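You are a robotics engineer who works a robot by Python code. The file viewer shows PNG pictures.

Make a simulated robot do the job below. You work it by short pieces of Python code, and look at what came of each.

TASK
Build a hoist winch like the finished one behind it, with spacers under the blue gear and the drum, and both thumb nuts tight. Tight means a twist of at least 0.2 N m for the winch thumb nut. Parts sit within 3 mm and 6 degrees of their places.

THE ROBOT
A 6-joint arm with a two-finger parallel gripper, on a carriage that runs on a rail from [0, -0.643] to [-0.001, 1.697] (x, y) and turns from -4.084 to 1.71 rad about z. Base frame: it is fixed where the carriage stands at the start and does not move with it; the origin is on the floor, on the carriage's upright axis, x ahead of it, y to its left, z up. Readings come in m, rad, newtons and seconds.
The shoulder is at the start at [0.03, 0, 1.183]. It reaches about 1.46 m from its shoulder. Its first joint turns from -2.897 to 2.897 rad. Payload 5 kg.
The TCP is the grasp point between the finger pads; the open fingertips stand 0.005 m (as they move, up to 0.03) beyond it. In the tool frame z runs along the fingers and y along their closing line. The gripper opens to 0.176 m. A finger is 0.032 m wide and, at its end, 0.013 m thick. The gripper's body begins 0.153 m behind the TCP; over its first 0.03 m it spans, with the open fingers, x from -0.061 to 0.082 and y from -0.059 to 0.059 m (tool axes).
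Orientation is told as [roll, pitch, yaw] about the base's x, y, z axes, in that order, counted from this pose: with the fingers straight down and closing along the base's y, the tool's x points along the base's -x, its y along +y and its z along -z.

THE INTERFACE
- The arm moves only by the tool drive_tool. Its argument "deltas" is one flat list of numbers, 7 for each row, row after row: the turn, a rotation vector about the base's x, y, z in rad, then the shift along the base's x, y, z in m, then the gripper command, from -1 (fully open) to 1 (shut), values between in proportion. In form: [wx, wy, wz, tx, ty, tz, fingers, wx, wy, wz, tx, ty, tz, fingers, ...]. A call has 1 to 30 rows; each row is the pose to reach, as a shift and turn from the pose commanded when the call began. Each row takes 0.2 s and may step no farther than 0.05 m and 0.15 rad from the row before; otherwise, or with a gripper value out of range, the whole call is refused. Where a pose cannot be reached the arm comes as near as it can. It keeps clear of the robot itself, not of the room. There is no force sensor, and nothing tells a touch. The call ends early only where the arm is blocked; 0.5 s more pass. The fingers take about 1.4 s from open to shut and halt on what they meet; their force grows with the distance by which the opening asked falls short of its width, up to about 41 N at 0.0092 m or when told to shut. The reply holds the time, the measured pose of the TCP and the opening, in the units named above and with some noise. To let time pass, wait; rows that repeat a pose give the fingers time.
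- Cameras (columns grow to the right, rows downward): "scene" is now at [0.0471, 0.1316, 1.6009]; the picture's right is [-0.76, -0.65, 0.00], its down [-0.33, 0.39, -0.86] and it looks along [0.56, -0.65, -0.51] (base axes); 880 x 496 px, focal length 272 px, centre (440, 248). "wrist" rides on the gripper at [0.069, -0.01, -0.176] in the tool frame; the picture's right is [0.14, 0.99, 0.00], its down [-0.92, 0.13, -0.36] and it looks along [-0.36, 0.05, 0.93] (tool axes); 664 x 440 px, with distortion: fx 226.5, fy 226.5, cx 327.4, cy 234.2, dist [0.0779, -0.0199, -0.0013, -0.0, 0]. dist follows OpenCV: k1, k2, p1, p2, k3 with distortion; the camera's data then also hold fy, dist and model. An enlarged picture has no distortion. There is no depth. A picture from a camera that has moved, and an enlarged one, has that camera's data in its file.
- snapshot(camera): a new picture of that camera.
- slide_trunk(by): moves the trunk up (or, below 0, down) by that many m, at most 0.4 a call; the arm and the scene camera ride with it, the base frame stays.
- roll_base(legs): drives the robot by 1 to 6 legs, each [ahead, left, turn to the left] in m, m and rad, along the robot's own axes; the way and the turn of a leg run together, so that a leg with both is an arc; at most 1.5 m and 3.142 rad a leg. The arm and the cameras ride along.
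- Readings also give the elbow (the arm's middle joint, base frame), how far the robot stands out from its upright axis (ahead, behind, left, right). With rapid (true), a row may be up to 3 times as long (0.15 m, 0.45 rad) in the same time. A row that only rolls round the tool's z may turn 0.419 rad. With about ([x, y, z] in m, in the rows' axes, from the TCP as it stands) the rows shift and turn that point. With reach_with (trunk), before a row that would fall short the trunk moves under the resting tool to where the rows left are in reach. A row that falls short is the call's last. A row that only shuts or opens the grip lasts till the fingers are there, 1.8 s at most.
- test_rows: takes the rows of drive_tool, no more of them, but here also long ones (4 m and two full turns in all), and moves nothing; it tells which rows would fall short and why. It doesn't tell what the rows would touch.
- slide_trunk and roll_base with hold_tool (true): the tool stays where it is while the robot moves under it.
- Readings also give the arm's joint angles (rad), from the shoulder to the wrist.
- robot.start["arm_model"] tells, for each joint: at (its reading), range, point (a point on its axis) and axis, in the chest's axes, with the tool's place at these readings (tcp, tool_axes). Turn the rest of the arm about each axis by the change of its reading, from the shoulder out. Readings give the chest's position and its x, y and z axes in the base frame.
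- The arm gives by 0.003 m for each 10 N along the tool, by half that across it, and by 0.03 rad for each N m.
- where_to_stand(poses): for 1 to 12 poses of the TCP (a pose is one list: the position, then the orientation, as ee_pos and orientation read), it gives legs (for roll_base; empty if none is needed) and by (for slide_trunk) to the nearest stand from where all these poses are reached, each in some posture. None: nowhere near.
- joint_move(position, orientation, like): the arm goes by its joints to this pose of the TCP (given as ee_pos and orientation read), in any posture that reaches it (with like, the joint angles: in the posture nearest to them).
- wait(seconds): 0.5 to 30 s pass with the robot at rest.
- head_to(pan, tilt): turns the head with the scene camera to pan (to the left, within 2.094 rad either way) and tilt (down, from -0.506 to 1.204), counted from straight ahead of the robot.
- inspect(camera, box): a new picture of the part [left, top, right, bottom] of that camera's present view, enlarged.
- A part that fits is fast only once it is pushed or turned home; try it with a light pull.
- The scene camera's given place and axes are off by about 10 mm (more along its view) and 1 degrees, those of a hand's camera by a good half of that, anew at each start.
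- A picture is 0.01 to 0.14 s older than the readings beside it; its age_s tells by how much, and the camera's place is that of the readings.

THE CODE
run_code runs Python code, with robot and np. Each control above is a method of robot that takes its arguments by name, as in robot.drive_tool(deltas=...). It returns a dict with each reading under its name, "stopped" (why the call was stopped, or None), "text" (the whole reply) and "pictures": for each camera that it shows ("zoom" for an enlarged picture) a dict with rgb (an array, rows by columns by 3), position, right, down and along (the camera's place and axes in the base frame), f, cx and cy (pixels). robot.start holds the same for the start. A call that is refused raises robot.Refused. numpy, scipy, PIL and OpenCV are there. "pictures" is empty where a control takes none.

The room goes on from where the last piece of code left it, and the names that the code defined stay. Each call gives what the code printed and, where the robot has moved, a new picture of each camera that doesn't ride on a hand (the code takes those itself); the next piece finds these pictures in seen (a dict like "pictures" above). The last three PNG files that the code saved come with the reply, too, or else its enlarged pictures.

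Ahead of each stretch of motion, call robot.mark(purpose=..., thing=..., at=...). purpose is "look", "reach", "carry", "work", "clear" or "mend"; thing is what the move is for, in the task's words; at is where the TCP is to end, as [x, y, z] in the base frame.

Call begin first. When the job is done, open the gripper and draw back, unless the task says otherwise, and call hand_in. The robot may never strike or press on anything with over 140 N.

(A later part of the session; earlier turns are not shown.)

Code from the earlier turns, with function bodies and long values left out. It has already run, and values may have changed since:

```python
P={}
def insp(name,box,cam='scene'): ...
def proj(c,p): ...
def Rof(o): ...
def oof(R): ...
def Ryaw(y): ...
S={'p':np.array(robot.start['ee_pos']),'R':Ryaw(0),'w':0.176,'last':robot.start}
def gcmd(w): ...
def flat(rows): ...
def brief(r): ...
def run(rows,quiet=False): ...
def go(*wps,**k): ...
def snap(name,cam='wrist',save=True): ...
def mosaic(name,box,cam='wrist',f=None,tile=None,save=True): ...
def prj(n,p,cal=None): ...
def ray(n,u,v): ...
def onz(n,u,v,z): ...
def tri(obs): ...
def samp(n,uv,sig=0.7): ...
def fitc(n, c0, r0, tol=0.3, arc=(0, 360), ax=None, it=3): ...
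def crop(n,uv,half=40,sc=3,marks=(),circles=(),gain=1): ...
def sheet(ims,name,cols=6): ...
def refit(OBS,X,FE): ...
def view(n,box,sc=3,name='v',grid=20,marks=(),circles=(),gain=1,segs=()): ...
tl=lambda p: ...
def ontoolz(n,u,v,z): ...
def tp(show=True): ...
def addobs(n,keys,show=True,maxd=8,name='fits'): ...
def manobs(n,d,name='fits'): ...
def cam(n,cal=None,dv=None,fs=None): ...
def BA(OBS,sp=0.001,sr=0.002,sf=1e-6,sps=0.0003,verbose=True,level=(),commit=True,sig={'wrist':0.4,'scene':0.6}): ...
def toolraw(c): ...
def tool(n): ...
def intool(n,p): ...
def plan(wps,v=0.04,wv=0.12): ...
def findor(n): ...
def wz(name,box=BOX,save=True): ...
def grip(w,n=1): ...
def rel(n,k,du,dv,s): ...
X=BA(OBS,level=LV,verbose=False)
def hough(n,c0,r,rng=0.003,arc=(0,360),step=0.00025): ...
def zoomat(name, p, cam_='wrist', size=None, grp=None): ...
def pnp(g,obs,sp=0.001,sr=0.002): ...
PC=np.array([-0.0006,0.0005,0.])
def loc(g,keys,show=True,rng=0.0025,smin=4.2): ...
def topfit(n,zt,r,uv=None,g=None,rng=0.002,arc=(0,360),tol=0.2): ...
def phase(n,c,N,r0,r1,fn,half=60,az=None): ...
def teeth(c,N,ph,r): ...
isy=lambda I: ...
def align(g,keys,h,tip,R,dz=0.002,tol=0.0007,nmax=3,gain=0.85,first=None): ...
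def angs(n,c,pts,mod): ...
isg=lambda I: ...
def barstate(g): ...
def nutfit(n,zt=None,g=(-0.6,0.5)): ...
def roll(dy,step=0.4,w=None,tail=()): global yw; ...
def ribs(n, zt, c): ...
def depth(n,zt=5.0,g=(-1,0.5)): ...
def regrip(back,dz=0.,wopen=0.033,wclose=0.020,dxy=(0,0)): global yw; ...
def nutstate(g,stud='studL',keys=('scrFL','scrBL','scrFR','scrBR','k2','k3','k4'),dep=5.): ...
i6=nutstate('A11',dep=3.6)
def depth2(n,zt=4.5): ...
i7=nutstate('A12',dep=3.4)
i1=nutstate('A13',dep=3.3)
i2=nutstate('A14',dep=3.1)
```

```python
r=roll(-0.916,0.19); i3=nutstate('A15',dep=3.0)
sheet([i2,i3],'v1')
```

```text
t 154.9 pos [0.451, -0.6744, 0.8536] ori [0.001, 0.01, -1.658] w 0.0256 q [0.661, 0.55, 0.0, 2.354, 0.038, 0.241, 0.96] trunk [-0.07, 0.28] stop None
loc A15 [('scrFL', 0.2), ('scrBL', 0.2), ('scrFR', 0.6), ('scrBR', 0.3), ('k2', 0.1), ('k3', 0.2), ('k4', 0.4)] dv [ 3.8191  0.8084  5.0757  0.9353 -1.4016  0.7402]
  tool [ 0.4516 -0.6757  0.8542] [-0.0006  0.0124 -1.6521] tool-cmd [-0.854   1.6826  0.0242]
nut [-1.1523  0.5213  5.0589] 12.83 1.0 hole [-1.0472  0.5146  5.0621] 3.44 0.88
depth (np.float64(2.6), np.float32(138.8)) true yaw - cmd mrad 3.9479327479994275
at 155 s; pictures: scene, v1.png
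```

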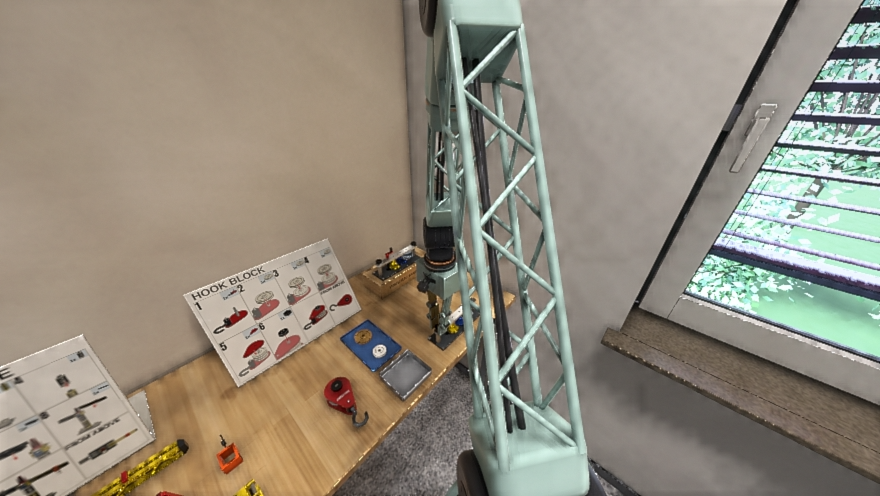

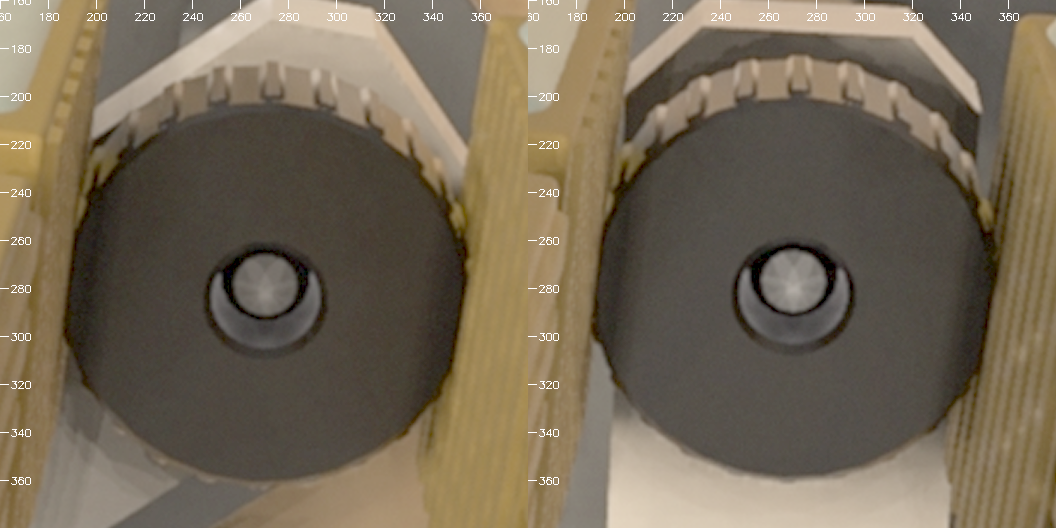

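```python
r=roll(-1.70,0.22); i4=nutstate('A16',dep=2.6)
sheet([i3,i4],'v1')
zoomat('ws',X['studL'],'scene'); b=view('ws',[380,180,500,312],6,'v2',gain=1.8)
```

```text
t 157.2 pos [0.4498, -0.6775, 0.8523] ori [-0.002, 0.003, 2.923] w 0.0261 q [0.66, 0.55, 0.0, 2.36, 0.016, 0.23, 2.684] trunk [-0.07, 0.28] stop None
loc A16 [('scrBL', 0.2), ('scrBR', 0.7), ('k2', 0.3), ('k3', 0.3), ('k4', 0.8)] dv [ 3.4326  8.4176  1.0434  1.7939  0.2831 -1.1768]
  tool [ 0.4509 -0.6761  0.8535] [-0.005  -0.0062  2.9258] tool-cmd [-1.5894  1.277  -0.7414]
nut [1.1652 0.4582 4.6862] 12.72 1.0 hole [1.3966 0.4297 4.6982] 3.42 0.96
depth (np.float64(2.6), np.float32(96.0)) true yaw - cmd mrad -1.3873896011666886
at 157 s; pictures: scene, v1.png, v2.png
```

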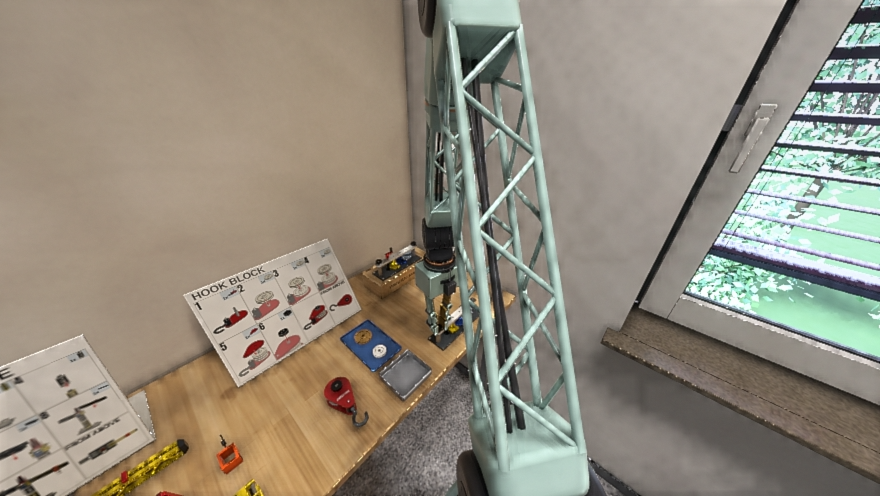

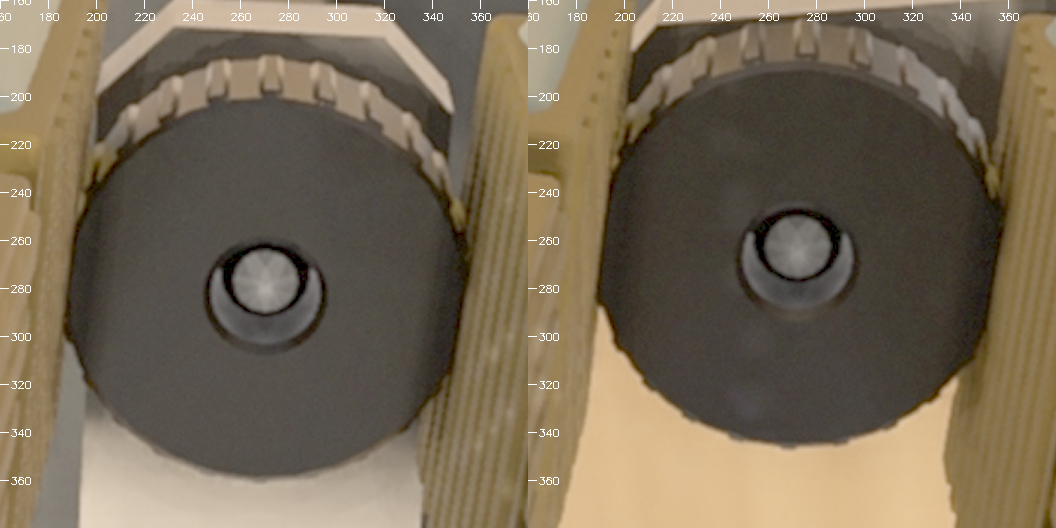

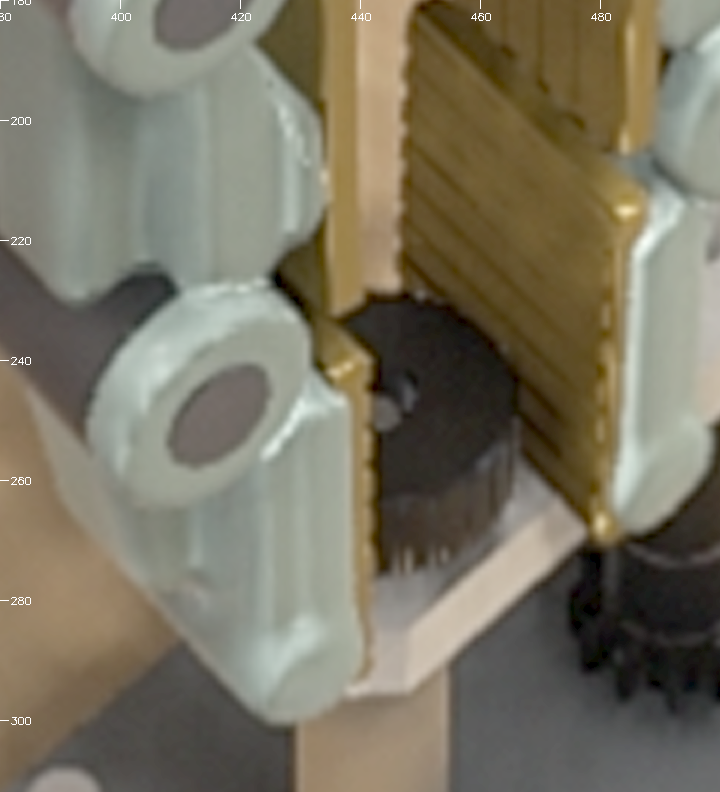

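```python
r=roll(-0.131,0.07); i5=nutstate('A17',dep=2.6)
sheet([i4,i5],'v1')
```

```text
t 158.0 pos [0.4494, -0.6772, 0.8522] ori [-0.005, -0.001, 2.801] w 0.0258 q [0.66, 0.552, 0.0, 2.356, 0.012, 0.237, 2.812] trunk [-0.07, 0.28] stop None
loc A17 [('scrBL', 0.3), ('scrBR', 0.8), ('k2', 0.3), ('k3', 0.4), ('k4', 1.0)] dv [-2.64    3.9416  1.9416  1.4128  1.05    0.6553]
  tool [ 0.4504 -0.6757  0.8534] [-0.0014 -0.0059  2.8019] tool-cmd [-2.0523  1.6139 -0.7644]
nut [1.8073 0.4584 4.6584] 12.77 1.0 hole [1.2633 0.5996 4.6778] 3.44 0.62
depth (np.float64(4.5), np.float32(267.2)) true yaw - cmd mrad 5.732562821929577
at 158 s; pictures: scene, v1.png
```

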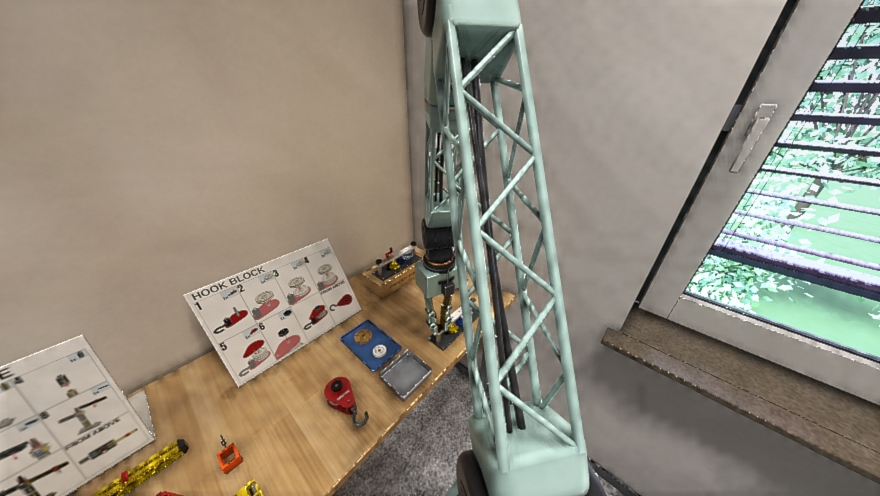

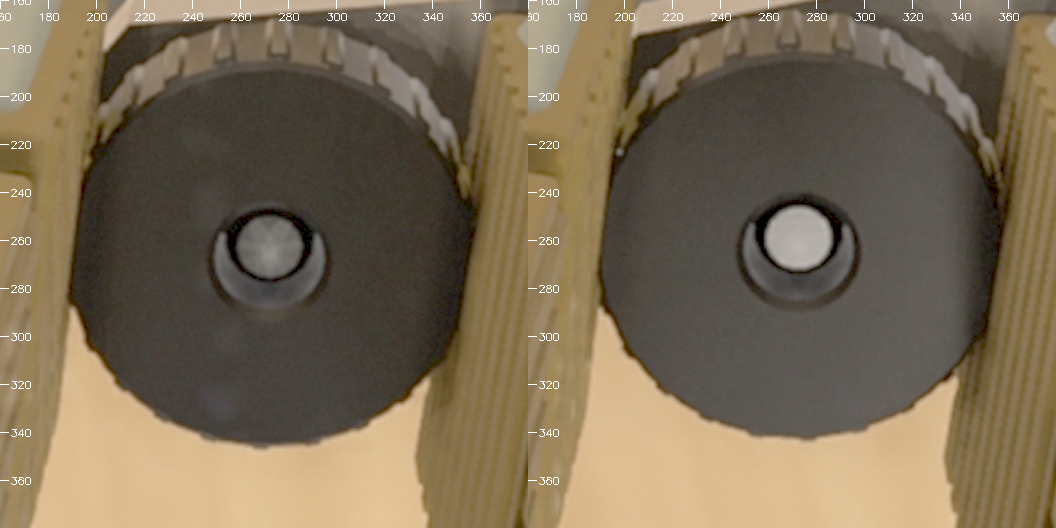

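```python
r=regrip(1.45,wopen=0.035,wclose=0.0); i1=nutstate('A18',dep=2.6)
r=roll(-0.393,0.1); i2=nutstate('A19',dep=2.6)
r=roll(-0.131,0.07); i3=nutstate('A20',dep=2.6)
sheet([i1,i2,i3],'v1')
```

```text
t 160.5 pos [0.4504, -0.6791, 0.8533] ori [0.004, 0.001, -2.036] w 0.0259 q [0.661, 0.55, 0.0, 2.358, 0.012, 0.23, 1.361] trunk [-0.07, 0.28] stop None
loc A18 [('scrBL', 0.1), ('k3', 0.1), ('k4', 0.1)] dv [0.9377 0.1301 1.0968 0.2459 0.9933 0.0581]
  tool [ 0.4506 -0.6785  0.8536] [ 0.0024  0.0013 -2.0345] tool-cmd [-1.846  -1.1541 -0.593 ]
nut [1.9115 0.5234 4.8637] 12.72 1.0 hole [2.2603 0.5232 4.8603] 3.48 0.74
depth (np.float64(2.2), np.float32(160.8)) true yaw - cmd mrad 2.537729874688033
t 161.7 pos [0.4492, -0.6796, 0.8537] ori [0.001, -0.002, -2.422] w 0.0259 q [0.658, 0.55, 0.0, 2.358, -0.01, 0.232, 1.773] trunk [-0.07, 0.28] stop None
loc A19 [('scrBL', 0.0)] dv [ 0.2169 -0.9733  0.1318  1.1391  0.2099 -0.0667]
  tool [ 0.4499 -0.6774  0.8528] [ 0.0018 -0.003  -2.4206] tool-cmd [-2.5877 -0.0551 -1.4282]
nut [2.1292 0.4629 4.0075] 12.64 1.0 hole [2.4449 0.4688 4.016 ] 3.43 0.86
depth (np.float64(2.4), np.float32(170.1)) true yaw - cmd mrad 9.44490223453176
t 162.4 pos [0.4495, -0.6792, 0.8536] ori [0.001, -0.019, -2.555] w 0.0259 q [0.649, 0.552, 0.0, 2.353, -0.073, 0.244, 1.977] trunk [-0.07, 0.28] stop None
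loc A20 [('scrBL', 0.1), ('scrBR', 0.6), ('k4', 0.6)] dv [ 3.3577 -0.6009  0.2931  0.6424  0.6218  1.3056]
  tool [ 0.4508 -0.6772  0.8532] [-0.0045 -0.0166 -2.5549] tool-cmd [-1.7281  0.0987 -1.0322]
nut [1.7461 0.4456 4.3507] 12.68 1.0 hole [1.3617 0.564  4.4019] 3.43 0.66
depth (np.float64(4.4), np.float32(168.5)) true yaw - cmd mrad 6.100650894282911
at 162 s; pictures: scene, v1.png
```

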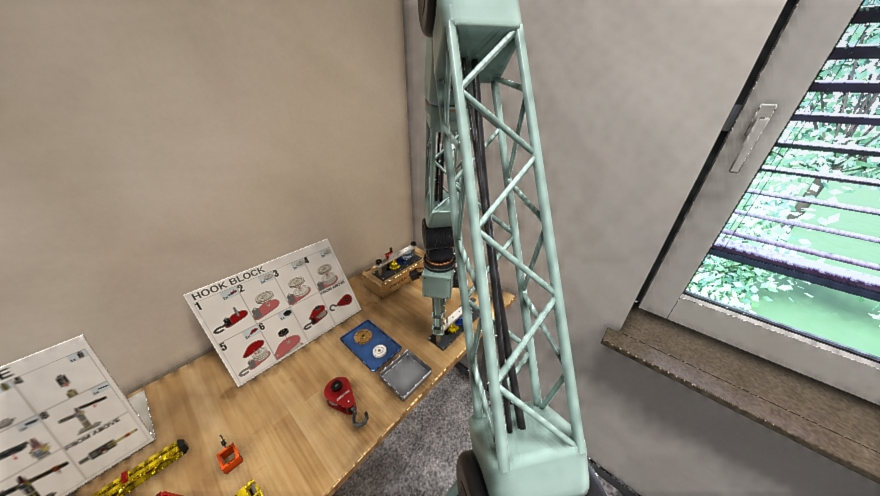

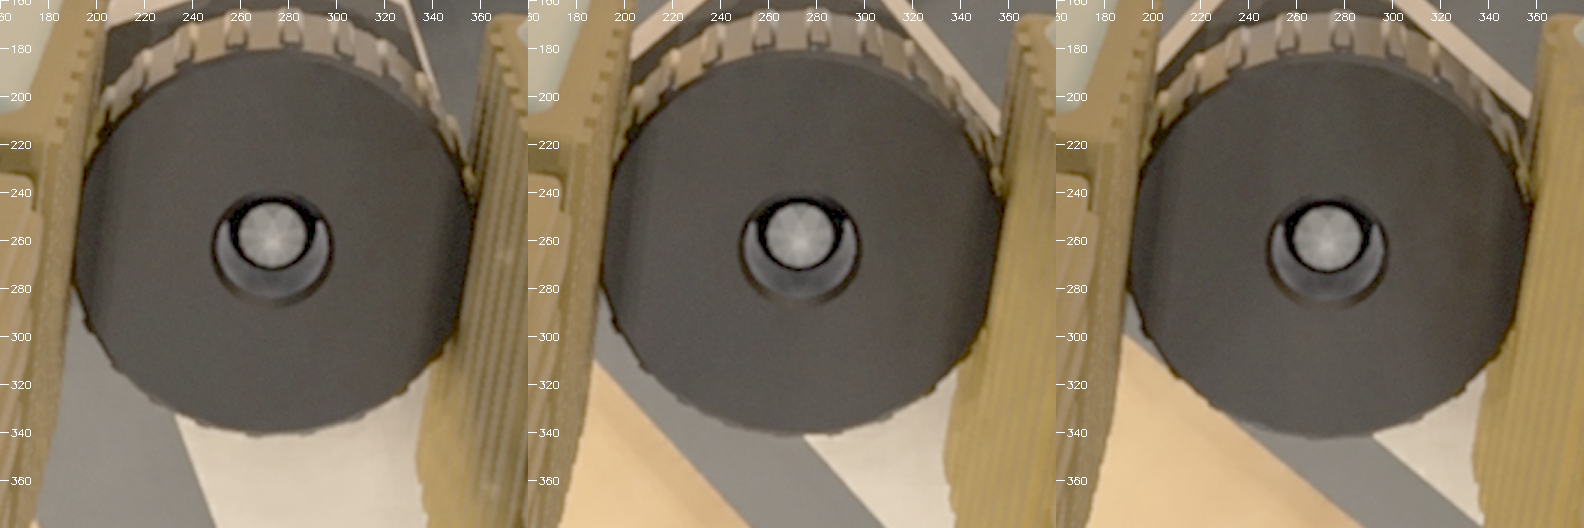

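```python
r=roll(-0.393,0.1); i4=nutstate('A21',dep=2.4)
sheet([i3,i4],'v1')
```

```text
t 163.6 pos [0.4501, -0.6765, 0.8528] ori [-0.003, -0.001, -2.944] w 0.0256 q [0.658, 0.552, 0.0, 2.354, 0.005, 0.237, 2.281] trunk [-0.07, 0.28] stop None
loc A21 [('scrBL', 0.2), ('scrBR', 0.6), ('k2', 0.3), ('k3', 0.3), ('k4', 0.8)] dv [ 0.1111  4.9249 10.5991  0.4819  0.7771  0.351 ]
  tool [ 0.4509 -0.6767  0.8531] [-0.0055 -0.0062 -2.9334] tool-cmd [-1.5769  0.6793 -1.0871]
nut [0.8537 0.4827 4.5441] 12.69 1.0 hole [1.1566 0.4778 4.5537] 3.43 0.95
depth (np.float64(2.5), np.float32(112.9)) true yaw - cmd mrad 20.58921614421161
at 164 s; pictures: scene, v1.png
```

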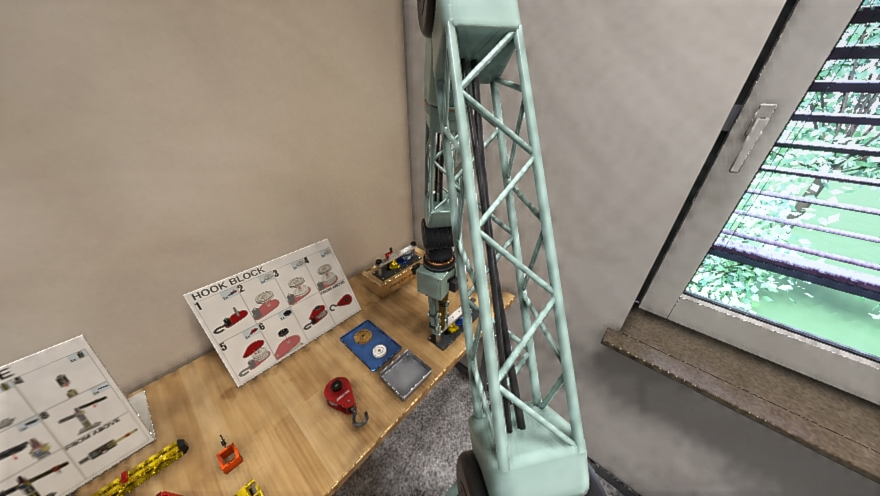

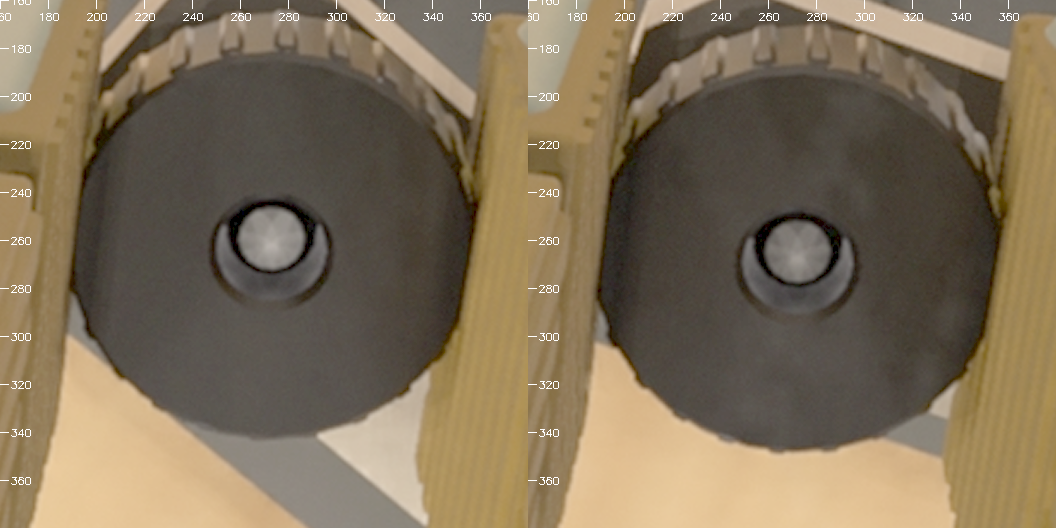

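```python
robot.mark(purpose='clear',thing='thumb nut 1',at=[float(S['p'][0]),float(S['p'][1]),0.89])
grip(0.036); i1=nutstate('A22',dep=2.4)
n2=np.array([0.7097,-0.9202,0.7858]); Rn=Ryaw(-0.3); y=n2-Rn@PC
robot.mark(purpose='reach',thing='thumb nut 2',at=[float(y[0]),float(y[1]),0.793])
p0=S['p']+[0.001,0,0]
go(([p0[0],p0[1],0.882],None,None,0.014),([0.475,-0.70,0.905],Ryaw(-2.52),0.042,0.03),([0.58,-0.80,0.905],Ryaw(-1.5),None,0.03),([0.685,-0.895,0.87],Ryaw(-0.62),None,0.03),([y[0],y[1],0.845],Rn,None,0.02),([y[0],y[1],0.825],Rn,None,0.01),wv=0.146)
yw=-0.3
wz('t3'); a,b=nutfit('t3'); print(tool('t3')[0]-S['p']); sheet([i1],'v1')
```

```text
t 164.1 pos [0.4524, -0.6795, 0.853] ori [0.004, 0.002, -2.957] w 0.0362 q [0.658, 0.55, 0.0, 2.358, 0.002, 0.229, 2.297] trunk [-0.07, 0.28] stop None
  err mm [-0.0822 -2.1516 -1.2   ] mrad [-3.5609 -2.7055 -3.004 ]
loc A22 [('scrFL', 0.6), ('scrBL', 0.5), ('scrBR', 0.6), ('k2', 0.3), ('k3', 0.2), ('k4', 0.8)] dv [ 1.7363  2.4996  0.4369  0.7381 -0.266   0.8328]
  tool [ 0.4519 -0.6776  0.8541] [ 0.001   0.0017 -2.9567] tool-cmd [-0.6201 -0.2219 -0.0817]
nut [ 0.5075 -0.7286  5.5686] 13.01 1.0 hole [-0.3103 -0.7432  5.5657] 3.46 0.68
depth (np.float64(4.4), np.float32(250.7)) true yaw - cmd mrad -2.6778812492218584
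t 169.4 pos [0.708, -0.923, 0.8251] ori [0.001, 0.004, -0.3] w 0.0419 q [0.7, 0.895, 0.0, 1.504, -0.002, 0.745, -0.398] trunk [-0.07, 0.28] stop None
  err mm [-0.979  -2.4996  0.1   ] mrad [ 2.1374  3.5258 -0.002 ]
nut [-1.3199  3.4138 39.3018] 13.09 1.0 hole [-1.2306  3.3826 39.3052] 3.56 0.85
[-0.0019 -0.0021  0.0001]
at 169 s; pictures: scene, t3.png, v1.png
```

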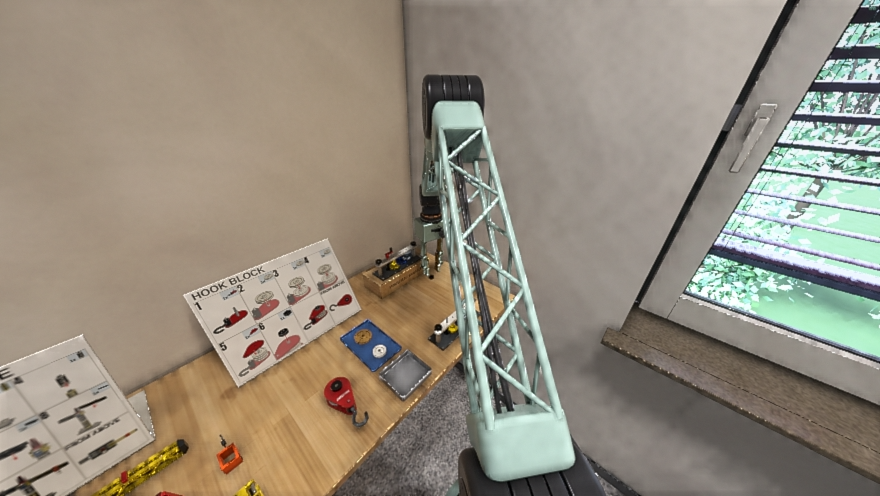

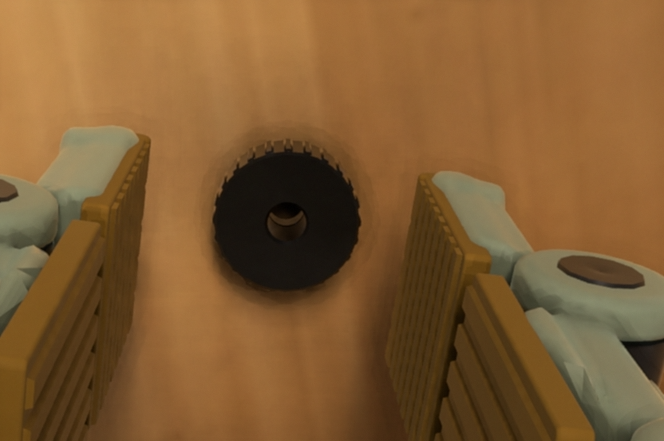

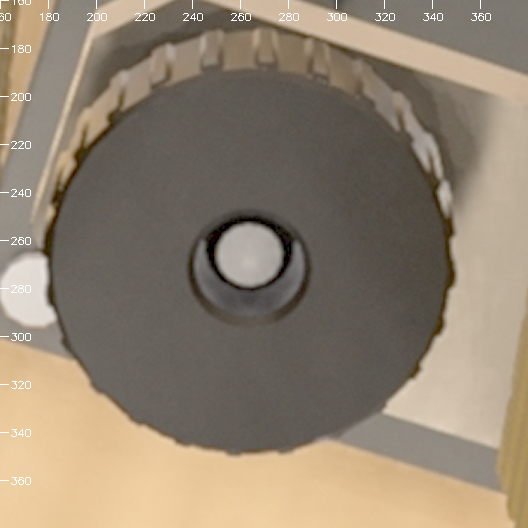

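```python
pt,Rt=tool('t3'); p0=S['p']+Rt@np.array([-0.6,2.3,0])*1e-3
go((p0+[0,0,-0.02],Rn,None,0.012),(p0+[0,0,-0.033],Rn,None,0.007))
wz('u2',save=False); a,b=nutfit('u2'); print(tool('u2')[0]-S['p'])
ims=[P['u2']['rgb']]
if abs(a[0]+0.6)<1.6 and abs(a[1]-0.5)<2.5:
    grip(0.020); wz('u3',save=False); a,b=nutfit('u3',a[2]); ims.append(P['u3']['rgb'])
sheet([(255*(i/255.)**0.6).astype(np.uint8) for i in ims],'v1')
```

```text
t 170.5 pos [0.7069, -0.9185, 0.793] ori [0.001, 0.006, -0.3] w 0.0419 q [0.696, 0.929, 0.0, 1.511, -0.002, 0.705, -0.394] trunk [-0.07, 0.28] stop None
  err mm [-3.3314 -0.0199  1.0025] mrad [ 2.7285  5.4365 -0.003 ]
nut [-0.4384  0.1951  7.6095] 13.07 1.0 hole [-0.5493  0.1833  7.6084] 3.52 0.86
[-0.0013 -0.0024  0.0014]
t 171.7 pos [0.7069, -0.9185, 0.7934] ori [0.001, 0.004, -0.3] w 0.026 q [0.696, 0.929, 0.0, 1.513, -0.002, 0.705, -0.394] trunk [-0.07, 0.28] stop None
  err mm [-3.3314 -0.0199  1.4025] mrad [ 2.1374  3.5258 -0.002 ]
nut [-0.6859  0.4759  7.6093] 12.95 1.0 hole [-0.799   0.4302  7.6093] 3.45 0.83
at 172 s; pictures: scene, v1.png
```

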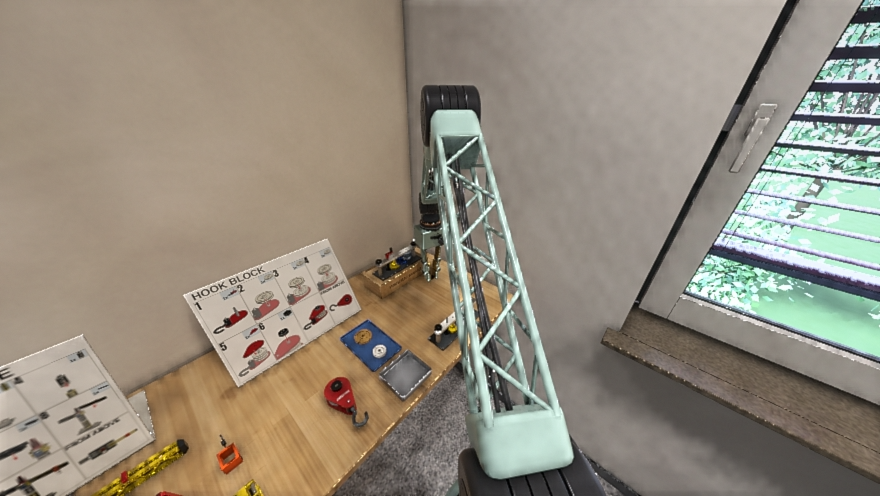

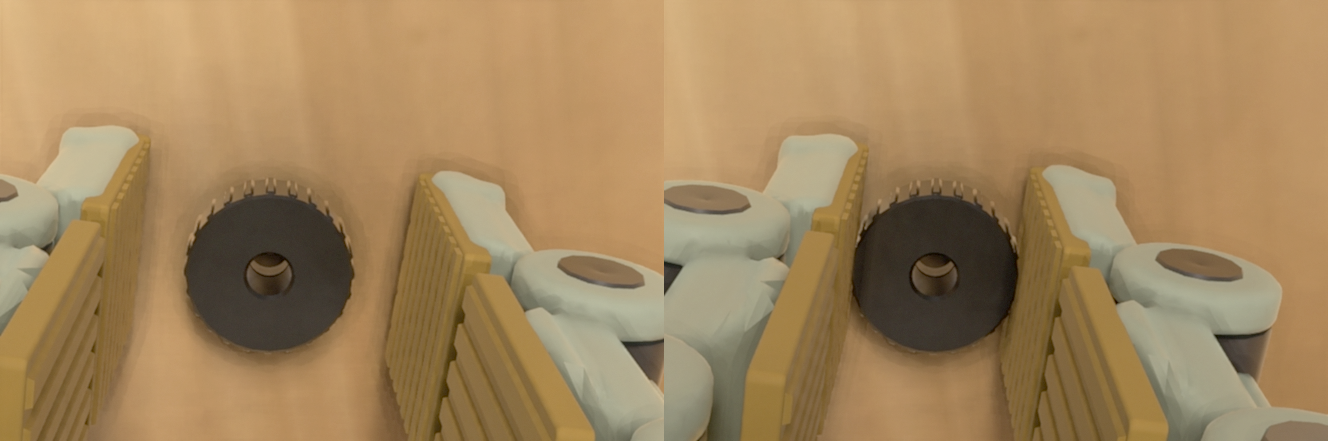

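```python
hn=np.array([-0.8,0.48,22.6])*1e-3
yw=1.45; Rn=Ryaw(yw); t=X['studR']-Rn@(hn*[1,1,0])
robot.mark(purpose='carry',thing='thumb nut 2',at=[float(t[0]),float(t[1]),0.860])
go((S['p']+[0,0,0.022],Ryaw(-0.3),None,0.011),([0.675,-0.913,0.862],Ryaw(0.1),None,0.03),([0.58,-0.895,0.892],Ryaw(0.67),None,0.035),([0.485,-0.876,0.893],Ryaw(1.17),None,0.03),([t[0],t[1],0.886],Rn,None,0.018),([t[0],t[1],0.873],Rn,None,0.007),wv=0.146)
KN=['k2','k3','k4','scrFL','scrBL','scrFR','scrBR']
pt,Rt=loc('v2',KN,smin=7); a,b=nutfit('v2',7.6); print('bottom-tip',(pt+Rt@hn-X['studR'])*1e3)
mosaic('v1',[230,130,450,330],f=900);
```

```text
t 175.7 pos [0.4508, -0.8705, 0.8722] ori [-0.002, -0.001, 1.452] w 0.026 q [0.888, 0.623, 0.0, 2.054, 0.002, 0.464, -2.34] trunk [-0.07, 0.28] stop None
  err mm [-1.6509 -0.8148 -0.8   ] mrad [ 0.7538 -2.1052  1.999 ]
loc v2 [('k2', 0.2), ('k3', 0.4), ('k4', 1.0), ('scrFL', 0.5), ('scrBL', 0.5), ('scrFR', 0.4), ('scrBR', 0.6)] dv [ 1.9262  8.0523 -2.6136  1.5003 -0.0221  0.3397]
  tool [ 0.4524 -0.8698  0.8722] [ 0.0056 -0.      1.4509] tool-cmd [-0.0947 -0.071  -0.8127]
nut [-0.7092  0.5526  7.6003] 13.08 1.0 hole [-0.8325  0.4431  7.5994] 3.45 1.0
bottom-tip [-0.2215 -0.0557  3.4467]
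v1 9 (834, 1048, 3)
at 176 s; pictures: scene, fits.png, v1.png
```

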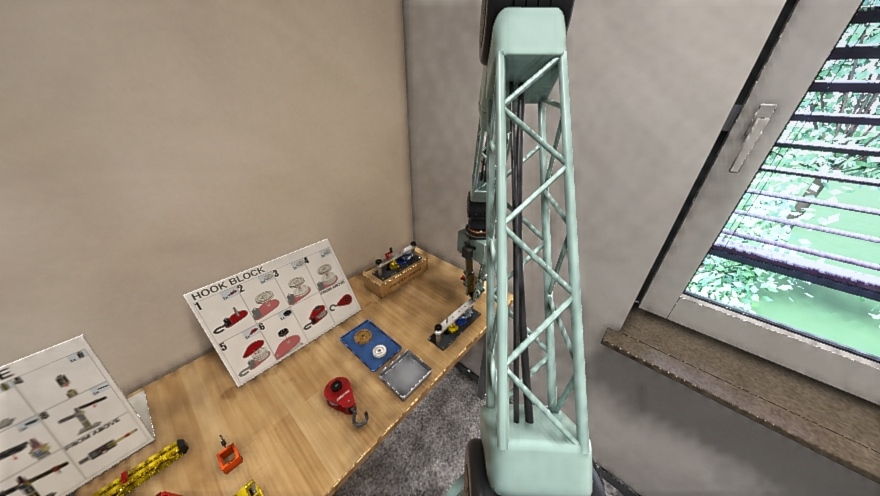

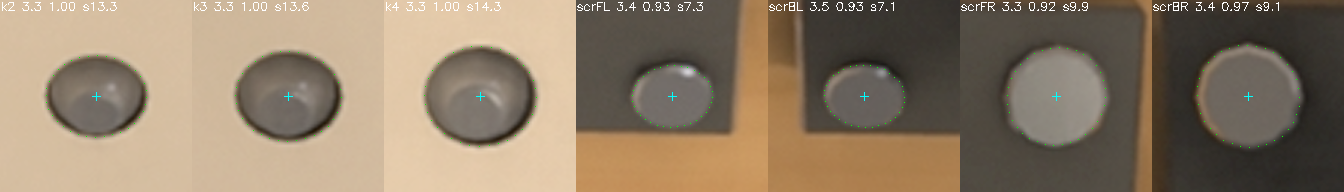

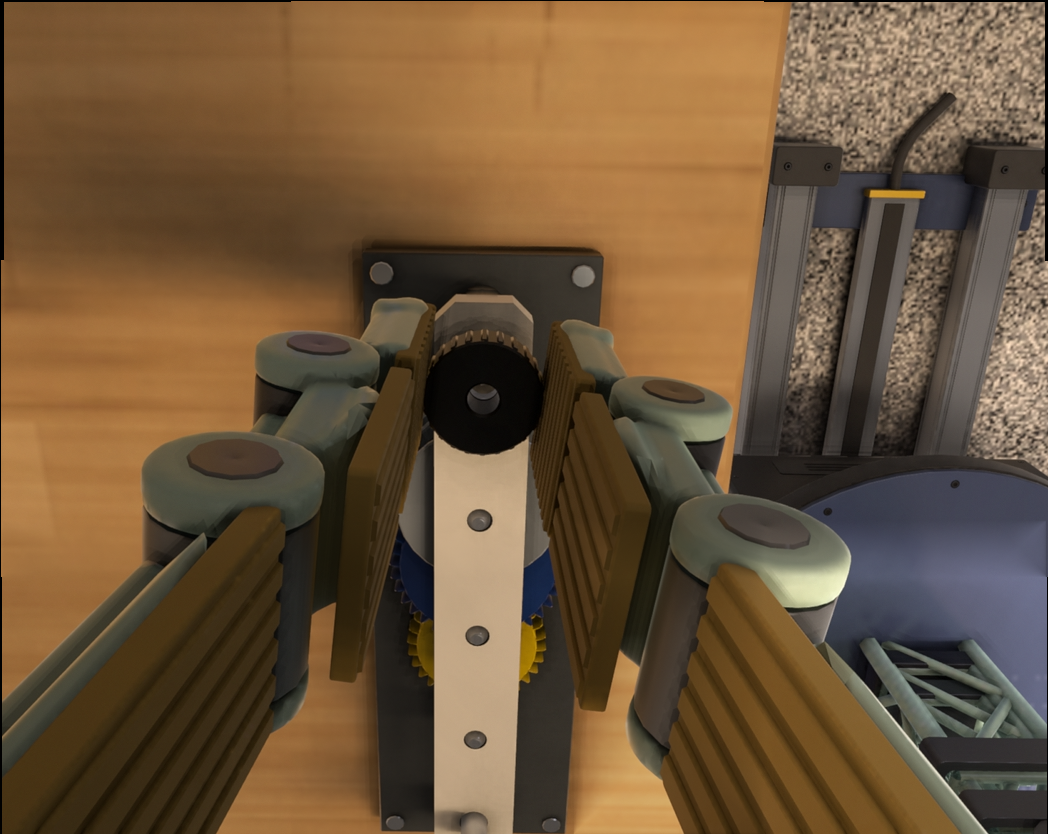

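```python
go((S['p']+[0.0001,0,-0.007],Rn,None,0.0035),(S['p']+[0.0001,0,-0.0148],Rn,None,0.003))
pt,Rt=loc('w2',KN,show=False,smin=7); print('depth',depth('w2',7.6),'bottom-tip',(pt+Rt@hn-X['studR'])*1e3)
j0=view('w2',[160,160,380,380],2.4,'v1',gain=2.2)
```

```text
t 177.0 pos [0.451, -0.8716, 0.8596] ori [-0.003, 0.001, 1.452] w 0.026 q [0.888, 0.639, 0.0, 2.058, 0.003, 0.442, -2.342] trunk [-0.07, 0.28] stop None
  err mm [-1.5509 -1.9148  1.4   ] mrad [-1.3514 -2.859   2.0015]
loc w2 [('k2', 0.2), ('k3', 0.4), ('k4', 1.0), ('scrFL', 0.7), ('scrBL', 0.4), ('scrFR', 0.5), ('scrBR', 0.4)] dv [ 0.2052  8.2606 -0.9698  2.705   0.6009  1.3198]
  tool [ 0.4527 -0.87    0.8609] [0.0032 0.0018 1.4514] tool-cmd [ 0.177  -0.3111  2.7315]
nut [-0.8343  0.6113  7.6006] 13.17 1.0 hole [-1.1317  0.5267  7.5992] 3.42 0.97
depth (np.float64(6.7), np.float32(43.8)) bottom-tip [ 0.2003 -0.3427 -7.8119]
at 177 s; pictures: scene, v1.png
```

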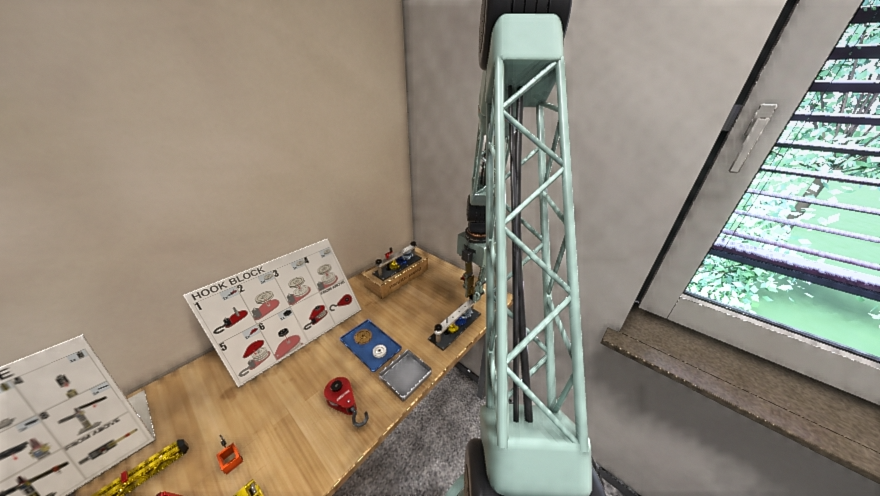

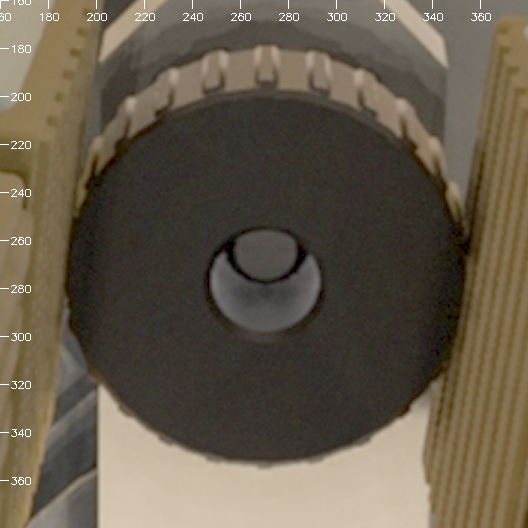

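```python
robot.mark(purpose='work',thing='thumb nut 2',at=[float(S['p'][0]),float(S['p'][1]),0.856])
def ns(g,dep): return nutstate(g,'studR',dep=dep)
r=roll(-5.24,0.415); j1=ns('C_1',5.9)
r=regrip(5.8); j2=ns('C_2',5.9)
r=roll(-5.8,0.415); j3=ns('C_3',4.9)
sheet([j1,j2,j3],'v1')
```

```text
t 180.8 pos [0.4512, -0.8687, 0.8592] ori [0.0, 0.002, 2.496] w 0.0256 q [0.888, 0.639, 0.0, 2.059, 0.003, 0.44, 2.897] trunk [-0.07, 0.28] stop None
loc C_1 [('scrFL', 0.7), ('scrBL', 8.2), ('scrBR', 0.1), ('k2', 6.9)] dv [-1.6353 -1.7812  2.2281 -0.7686  0.3392 -0.3508]
  tool [ 0.4519 -0.8677  0.8579] [-0.0021  0.002   2.4974] tool-cmd [-0.6834  2.0252 -0.2855]
nut [0.9263 0.453  5.8749] 12.82 1.0 hole [1.0026 0.3631 5.8712] 3.43 0.92
depth (np.float64(5.6), np.float32(198.4)) true yaw - cmd mrad 4.255259199865691
t 186.3 pos [0.4518, -0.8708, 0.8585] ori [-0.002, 0.001, 2.014] w 0.0256 q [0.89, 0.641, 0.0, 2.058, 0.009, 0.442, -2.911] trunk [-0.07, 0.28] stop None
loc C_2 [('scrFL', 0.4), ('scrBR', 0.4), ('k3', 1.8)] dv [-2.933   1.7048  0.1987  0.6359 -0.2938  0.7587]
  tool [ 0.4529 -0.8694  0.859 ] [-0.0024  0.0016  2.0139] tool-cmd [0.3648 0.3082 0.8443]
nut [-0.9749  0.5605  6.9979] 12.95 1.0 hole [-0.9485  0.4421  6.9983] 3.44 0.95
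depth (np.float64(5.5), np.float32(142.0)) true yaw - cmd mrad 3.9186193301405936
t 190.5 pos [0.4516, -0.8696, 0.8569] ori [-0.004, 0.008, 2.489] w 0.0256 q [0.888, 0.641, 0.0, 2.061, 0.012, 0.433, 2.894] trunk [-0.07, 0.28] stop None
loc C_3 [('scrBL', 0.5), ('scrBR', 0.2), ('k2', 0.5)] dv [-2.2187  1.087   8.7262  0.8341 -0.23    0.4848]
  tool [ 0.4527 -0.8687  0.8584] [-0.0032  0.0066  2.4987] tool-cmd [0.1592 0.9878 0.2107]
nut [-0.7087  0.5169  7.3644] 12.92 1.0 hole [-0.6431  0.4359  7.3632] 3.44 0.88
depth (np.float64(4.5), np.float32(238.6)) true yaw - cmd mrad 5.515280495204777
at 190 s; pictures: scene, v1.png
```

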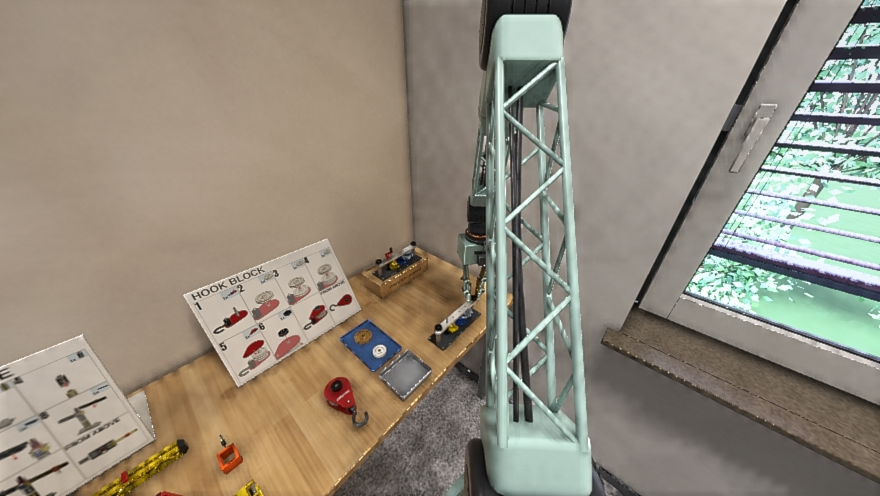

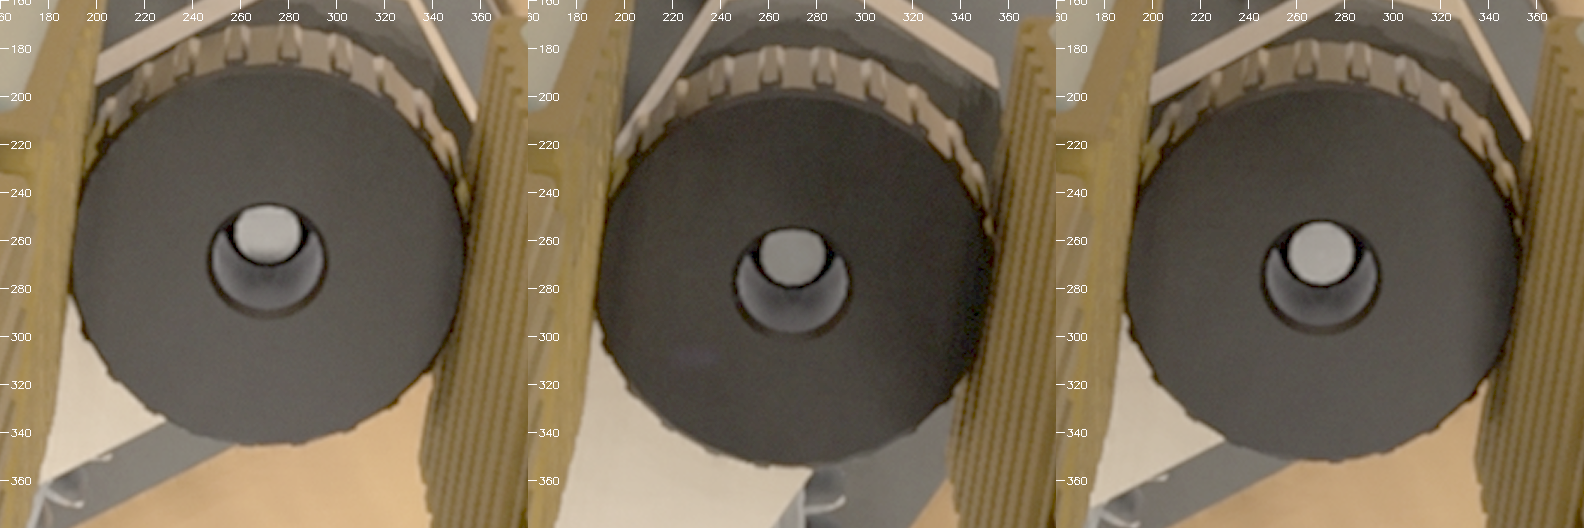

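```python
r=regrip(5.8,dz=-0.0012); j1=ns('C_4',4.8)
r=roll(-5.8,0.415); j2=ns('C_5',3.9)
r=regrip(5.8,dz=-0.001); j3=ns('C_6',3.9)
r=roll(-5.8,0.415); j4=ns('C_7',3.0)
sheet([j1,j2,j3,j4],'v1',2)
```

```text
t 196.3 pos [0.4516, -0.8711, 0.8576] ori [0.005, 0.0, 2.008] w 0.0257 q [0.885, 0.644, 0.0, 2.054, -0.01, 0.443, -2.885] trunk [-0.07, 0.28] stop None
loc C_4 [('scrFL', 0.5), ('scrBR', 0.3), ('k3', 1.2)] dv [-1.3166  1.8329  0.0744  0.6834  1.7265  0.2531]
  tool [ 0.4531 -0.8695  0.8576] [0.0059 0.001  2.0079] tool-cmd [0.599  0.1371 0.5522]
nut [-1.3676  0.5884  6.6116] 12.92 1.0 hole [-1.2756  0.5217  6.6111] 3.45 0.89
depth (np.float64(4.5), np.float32(206.2)) true yaw - cmd mrad -2.1180971366510093
t 200.5 pos [0.4524, -0.869, 0.8552] ori [-0.004, 0.004, 2.494] w 0.0257 q [0.888, 0.642, 0.0, 2.061, 0.012, 0.435, 2.89] trunk [-0.07, 0.28] stop None
loc C_5 [('scrBL', 0.5), ('scrBR', 0.2), ('k2', 0.5)] dv [-1.715   1.1784 12.2643  0.6516  0.9047  0.9582]
  tool [ 0.4528 -0.8687  0.8567] [-0.0023  0.0031  2.5059] tool-cmd [ 0.2559  0.9525 -0.2713]
nut [-0.7451  0.5171  6.683 ] 12.88 1.0 hole [-0.7973  0.4675  6.6822] 3.35 0.81
depth (np.float64(4.3), np.float32(66.4)) true yaw - cmd mrad 12.71685833565428
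t 205.8 pos [0.4528, -0.8707, 0.8552] ori [0.003, 0.004, 2.009] w 0.0257 q [0.887, 0.646, 0.0, 2.056, -0.005, 0.438, -2.89] trunk [-0.07, 0.28] stop None
loc C_6 [('scrFL', 0.4), ('scrBR', 0.4), ('k3', 1.5)] dv [-3.0105  2.4251 -0.2764  0.1793 -0.0002  1.6807]
  tool [ 0.4533 -0.8701  0.8559] [0.0033 0.0026 2.0091] tool-cmd [ 0.7604 -0.4099 -0.0541]
nut [-1.6577  0.5464  5.8982] 13.09 1.0 hole [-1.9757  0.4899  5.8987] 3.33 0.77
depth (np.float64(4.4), np.float32(60.8)) true yaw - cmd mrad -0.9132847941728528
t 210.0 pos [0.4521, -0.8701, 0.854] ori [-0.001, 0.003, 2.488] w 0.0257 q [0.887, 0.646, 0.0, 2.061, 0.005, 0.431, 2.904] trunk [-0.07, 0.28] stop None
loc C_7 [('scrBR', 0.1), ('k2', 0.1)] dv [ 1.509  -0.3226 16.6075 -0.1627  1.1182  0.6328]
  tool [ 0.4529 -0.869   0.8549] [-0.0035  0.0022  2.5042] tool-cmd [ 0.3083  0.6635 -1.1446]
nut [-0.9258  0.5078  5.7091] 12.9 1.0 hole [-0.8773  0.4647  5.7092] 3.43 0.9
depth (np.float64(3.0), np.float32(77.5)) true yaw - cmd mrad 11.003542969076463
at 210 s; pictures: scene, v1.png
```

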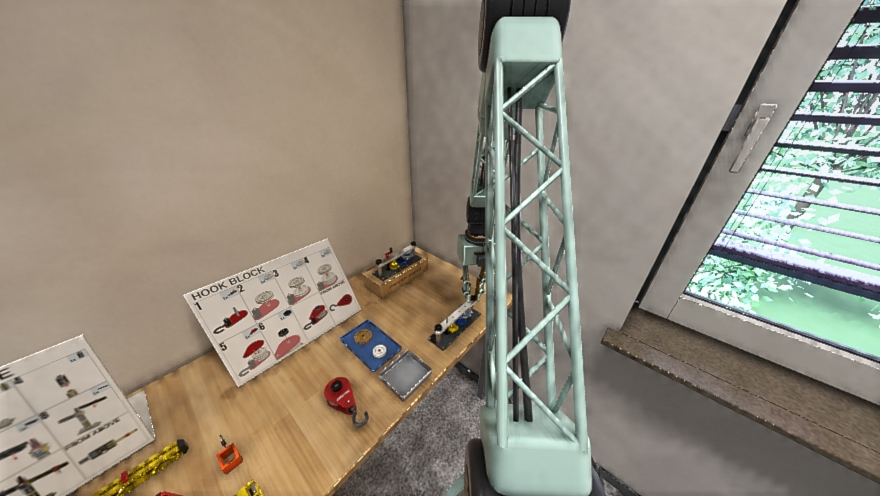

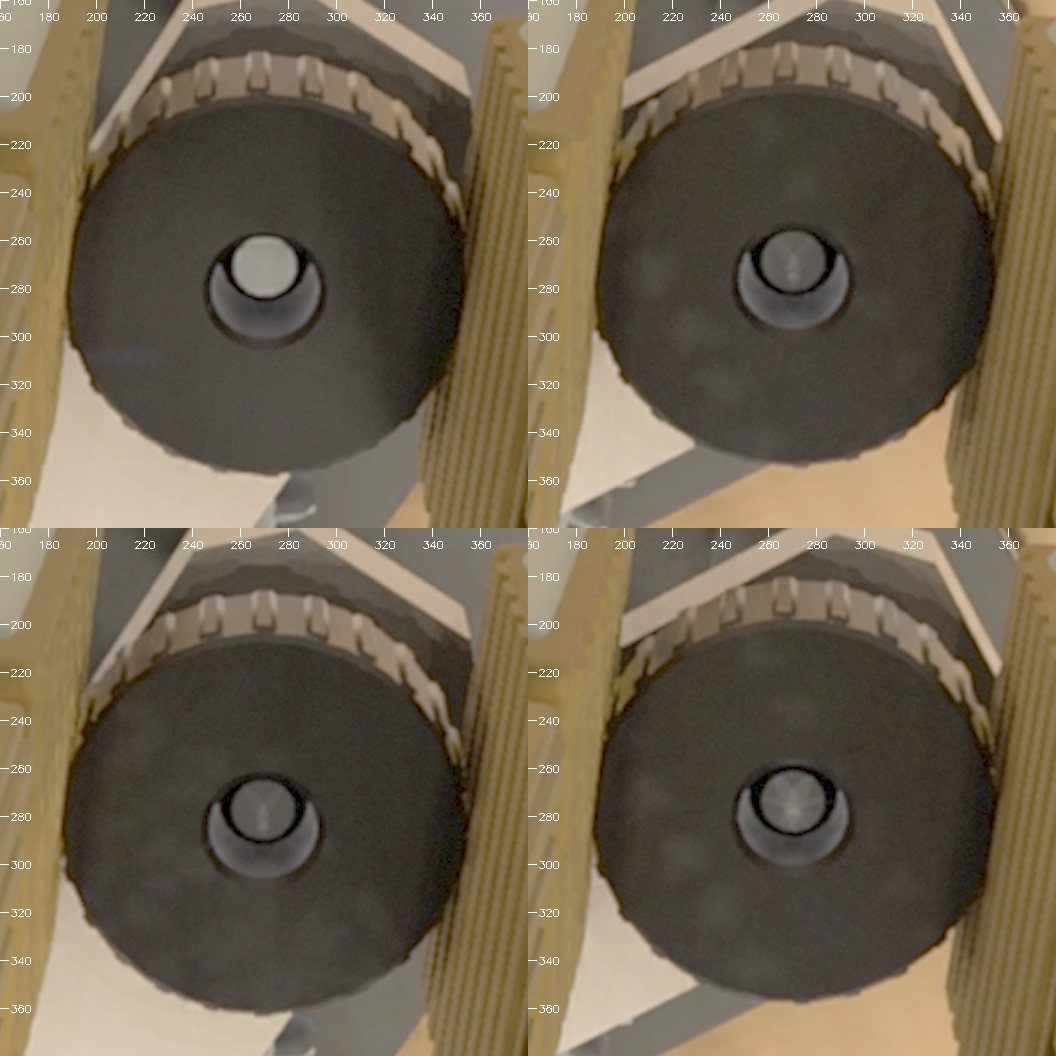

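```python
r=regrip(5.8,dz=-0.0004,wclose=0.0); j1=ns('C_8',3.0)
r=roll(-3.27,0.33); j2=ns('C_9',2.5)
sheet([j1,j2],'v1')
```

```text
t 215.4 pos [0.4523, -0.8691, 0.8551] ori [0.003, 0.004, 2.012] w 0.0256 q [0.887, 0.644, 0.0, 2.061, -0.003, 0.435, -2.896] trunk [-0.07, 0.28] stop None
loc C_8 [('scrFL', 0.3), ('scrBR', 0.4), ('k3', 0.9)] dv [-2.1066  1.7111 -1.3052  0.842  -0.1269  0.6118]
  tool [ 0.4528 -0.8687  0.8561] [0.0025 0.0039 2.0114] tool-cmd [0.2028 0.9358 0.4828]
nut [-0.5038  0.5712  6.942 ] 12.88 1.0 hole [-0.371   0.4816  6.9402] 3.45 0.96
depth (np.float64(2.8), np.float32(69.9)) true yaw - cmd mrad 1.3501727961751087
t 218.0 pos [0.4507, -0.868, 0.855] ori [0.004, 0.005, -1.249] w 0.0256 q [0.888, 0.646, 0.0, 2.058, 0.014, 0.442, 0.347] trunk [-0.07, 0.28] stop None
loc C_9 [('scrFR', 0.5), ('k2', 1.0), ('k3', 0.3), ('k4', 1.4)] dv [ 0.0536  2.3698  2.9247 -0.2927  0.0518 -0.0464]
  tool [ 0.4516 -0.8687  0.8557] [ 0.0004  0.0059 -1.2477] tool-cmd [-0.9923  0.9961  0.067 ]
nut [-0.736   0.5318  7.0232] 12.7 1.0 hole [-0.354   0.5344  7.0239] 3.48 0.91
depth (np.float64(2.3), np.float32(109.9)) true yaw - cmd mrad 12.329308936369632
at 218 s; pictures: scene, v1.png
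```

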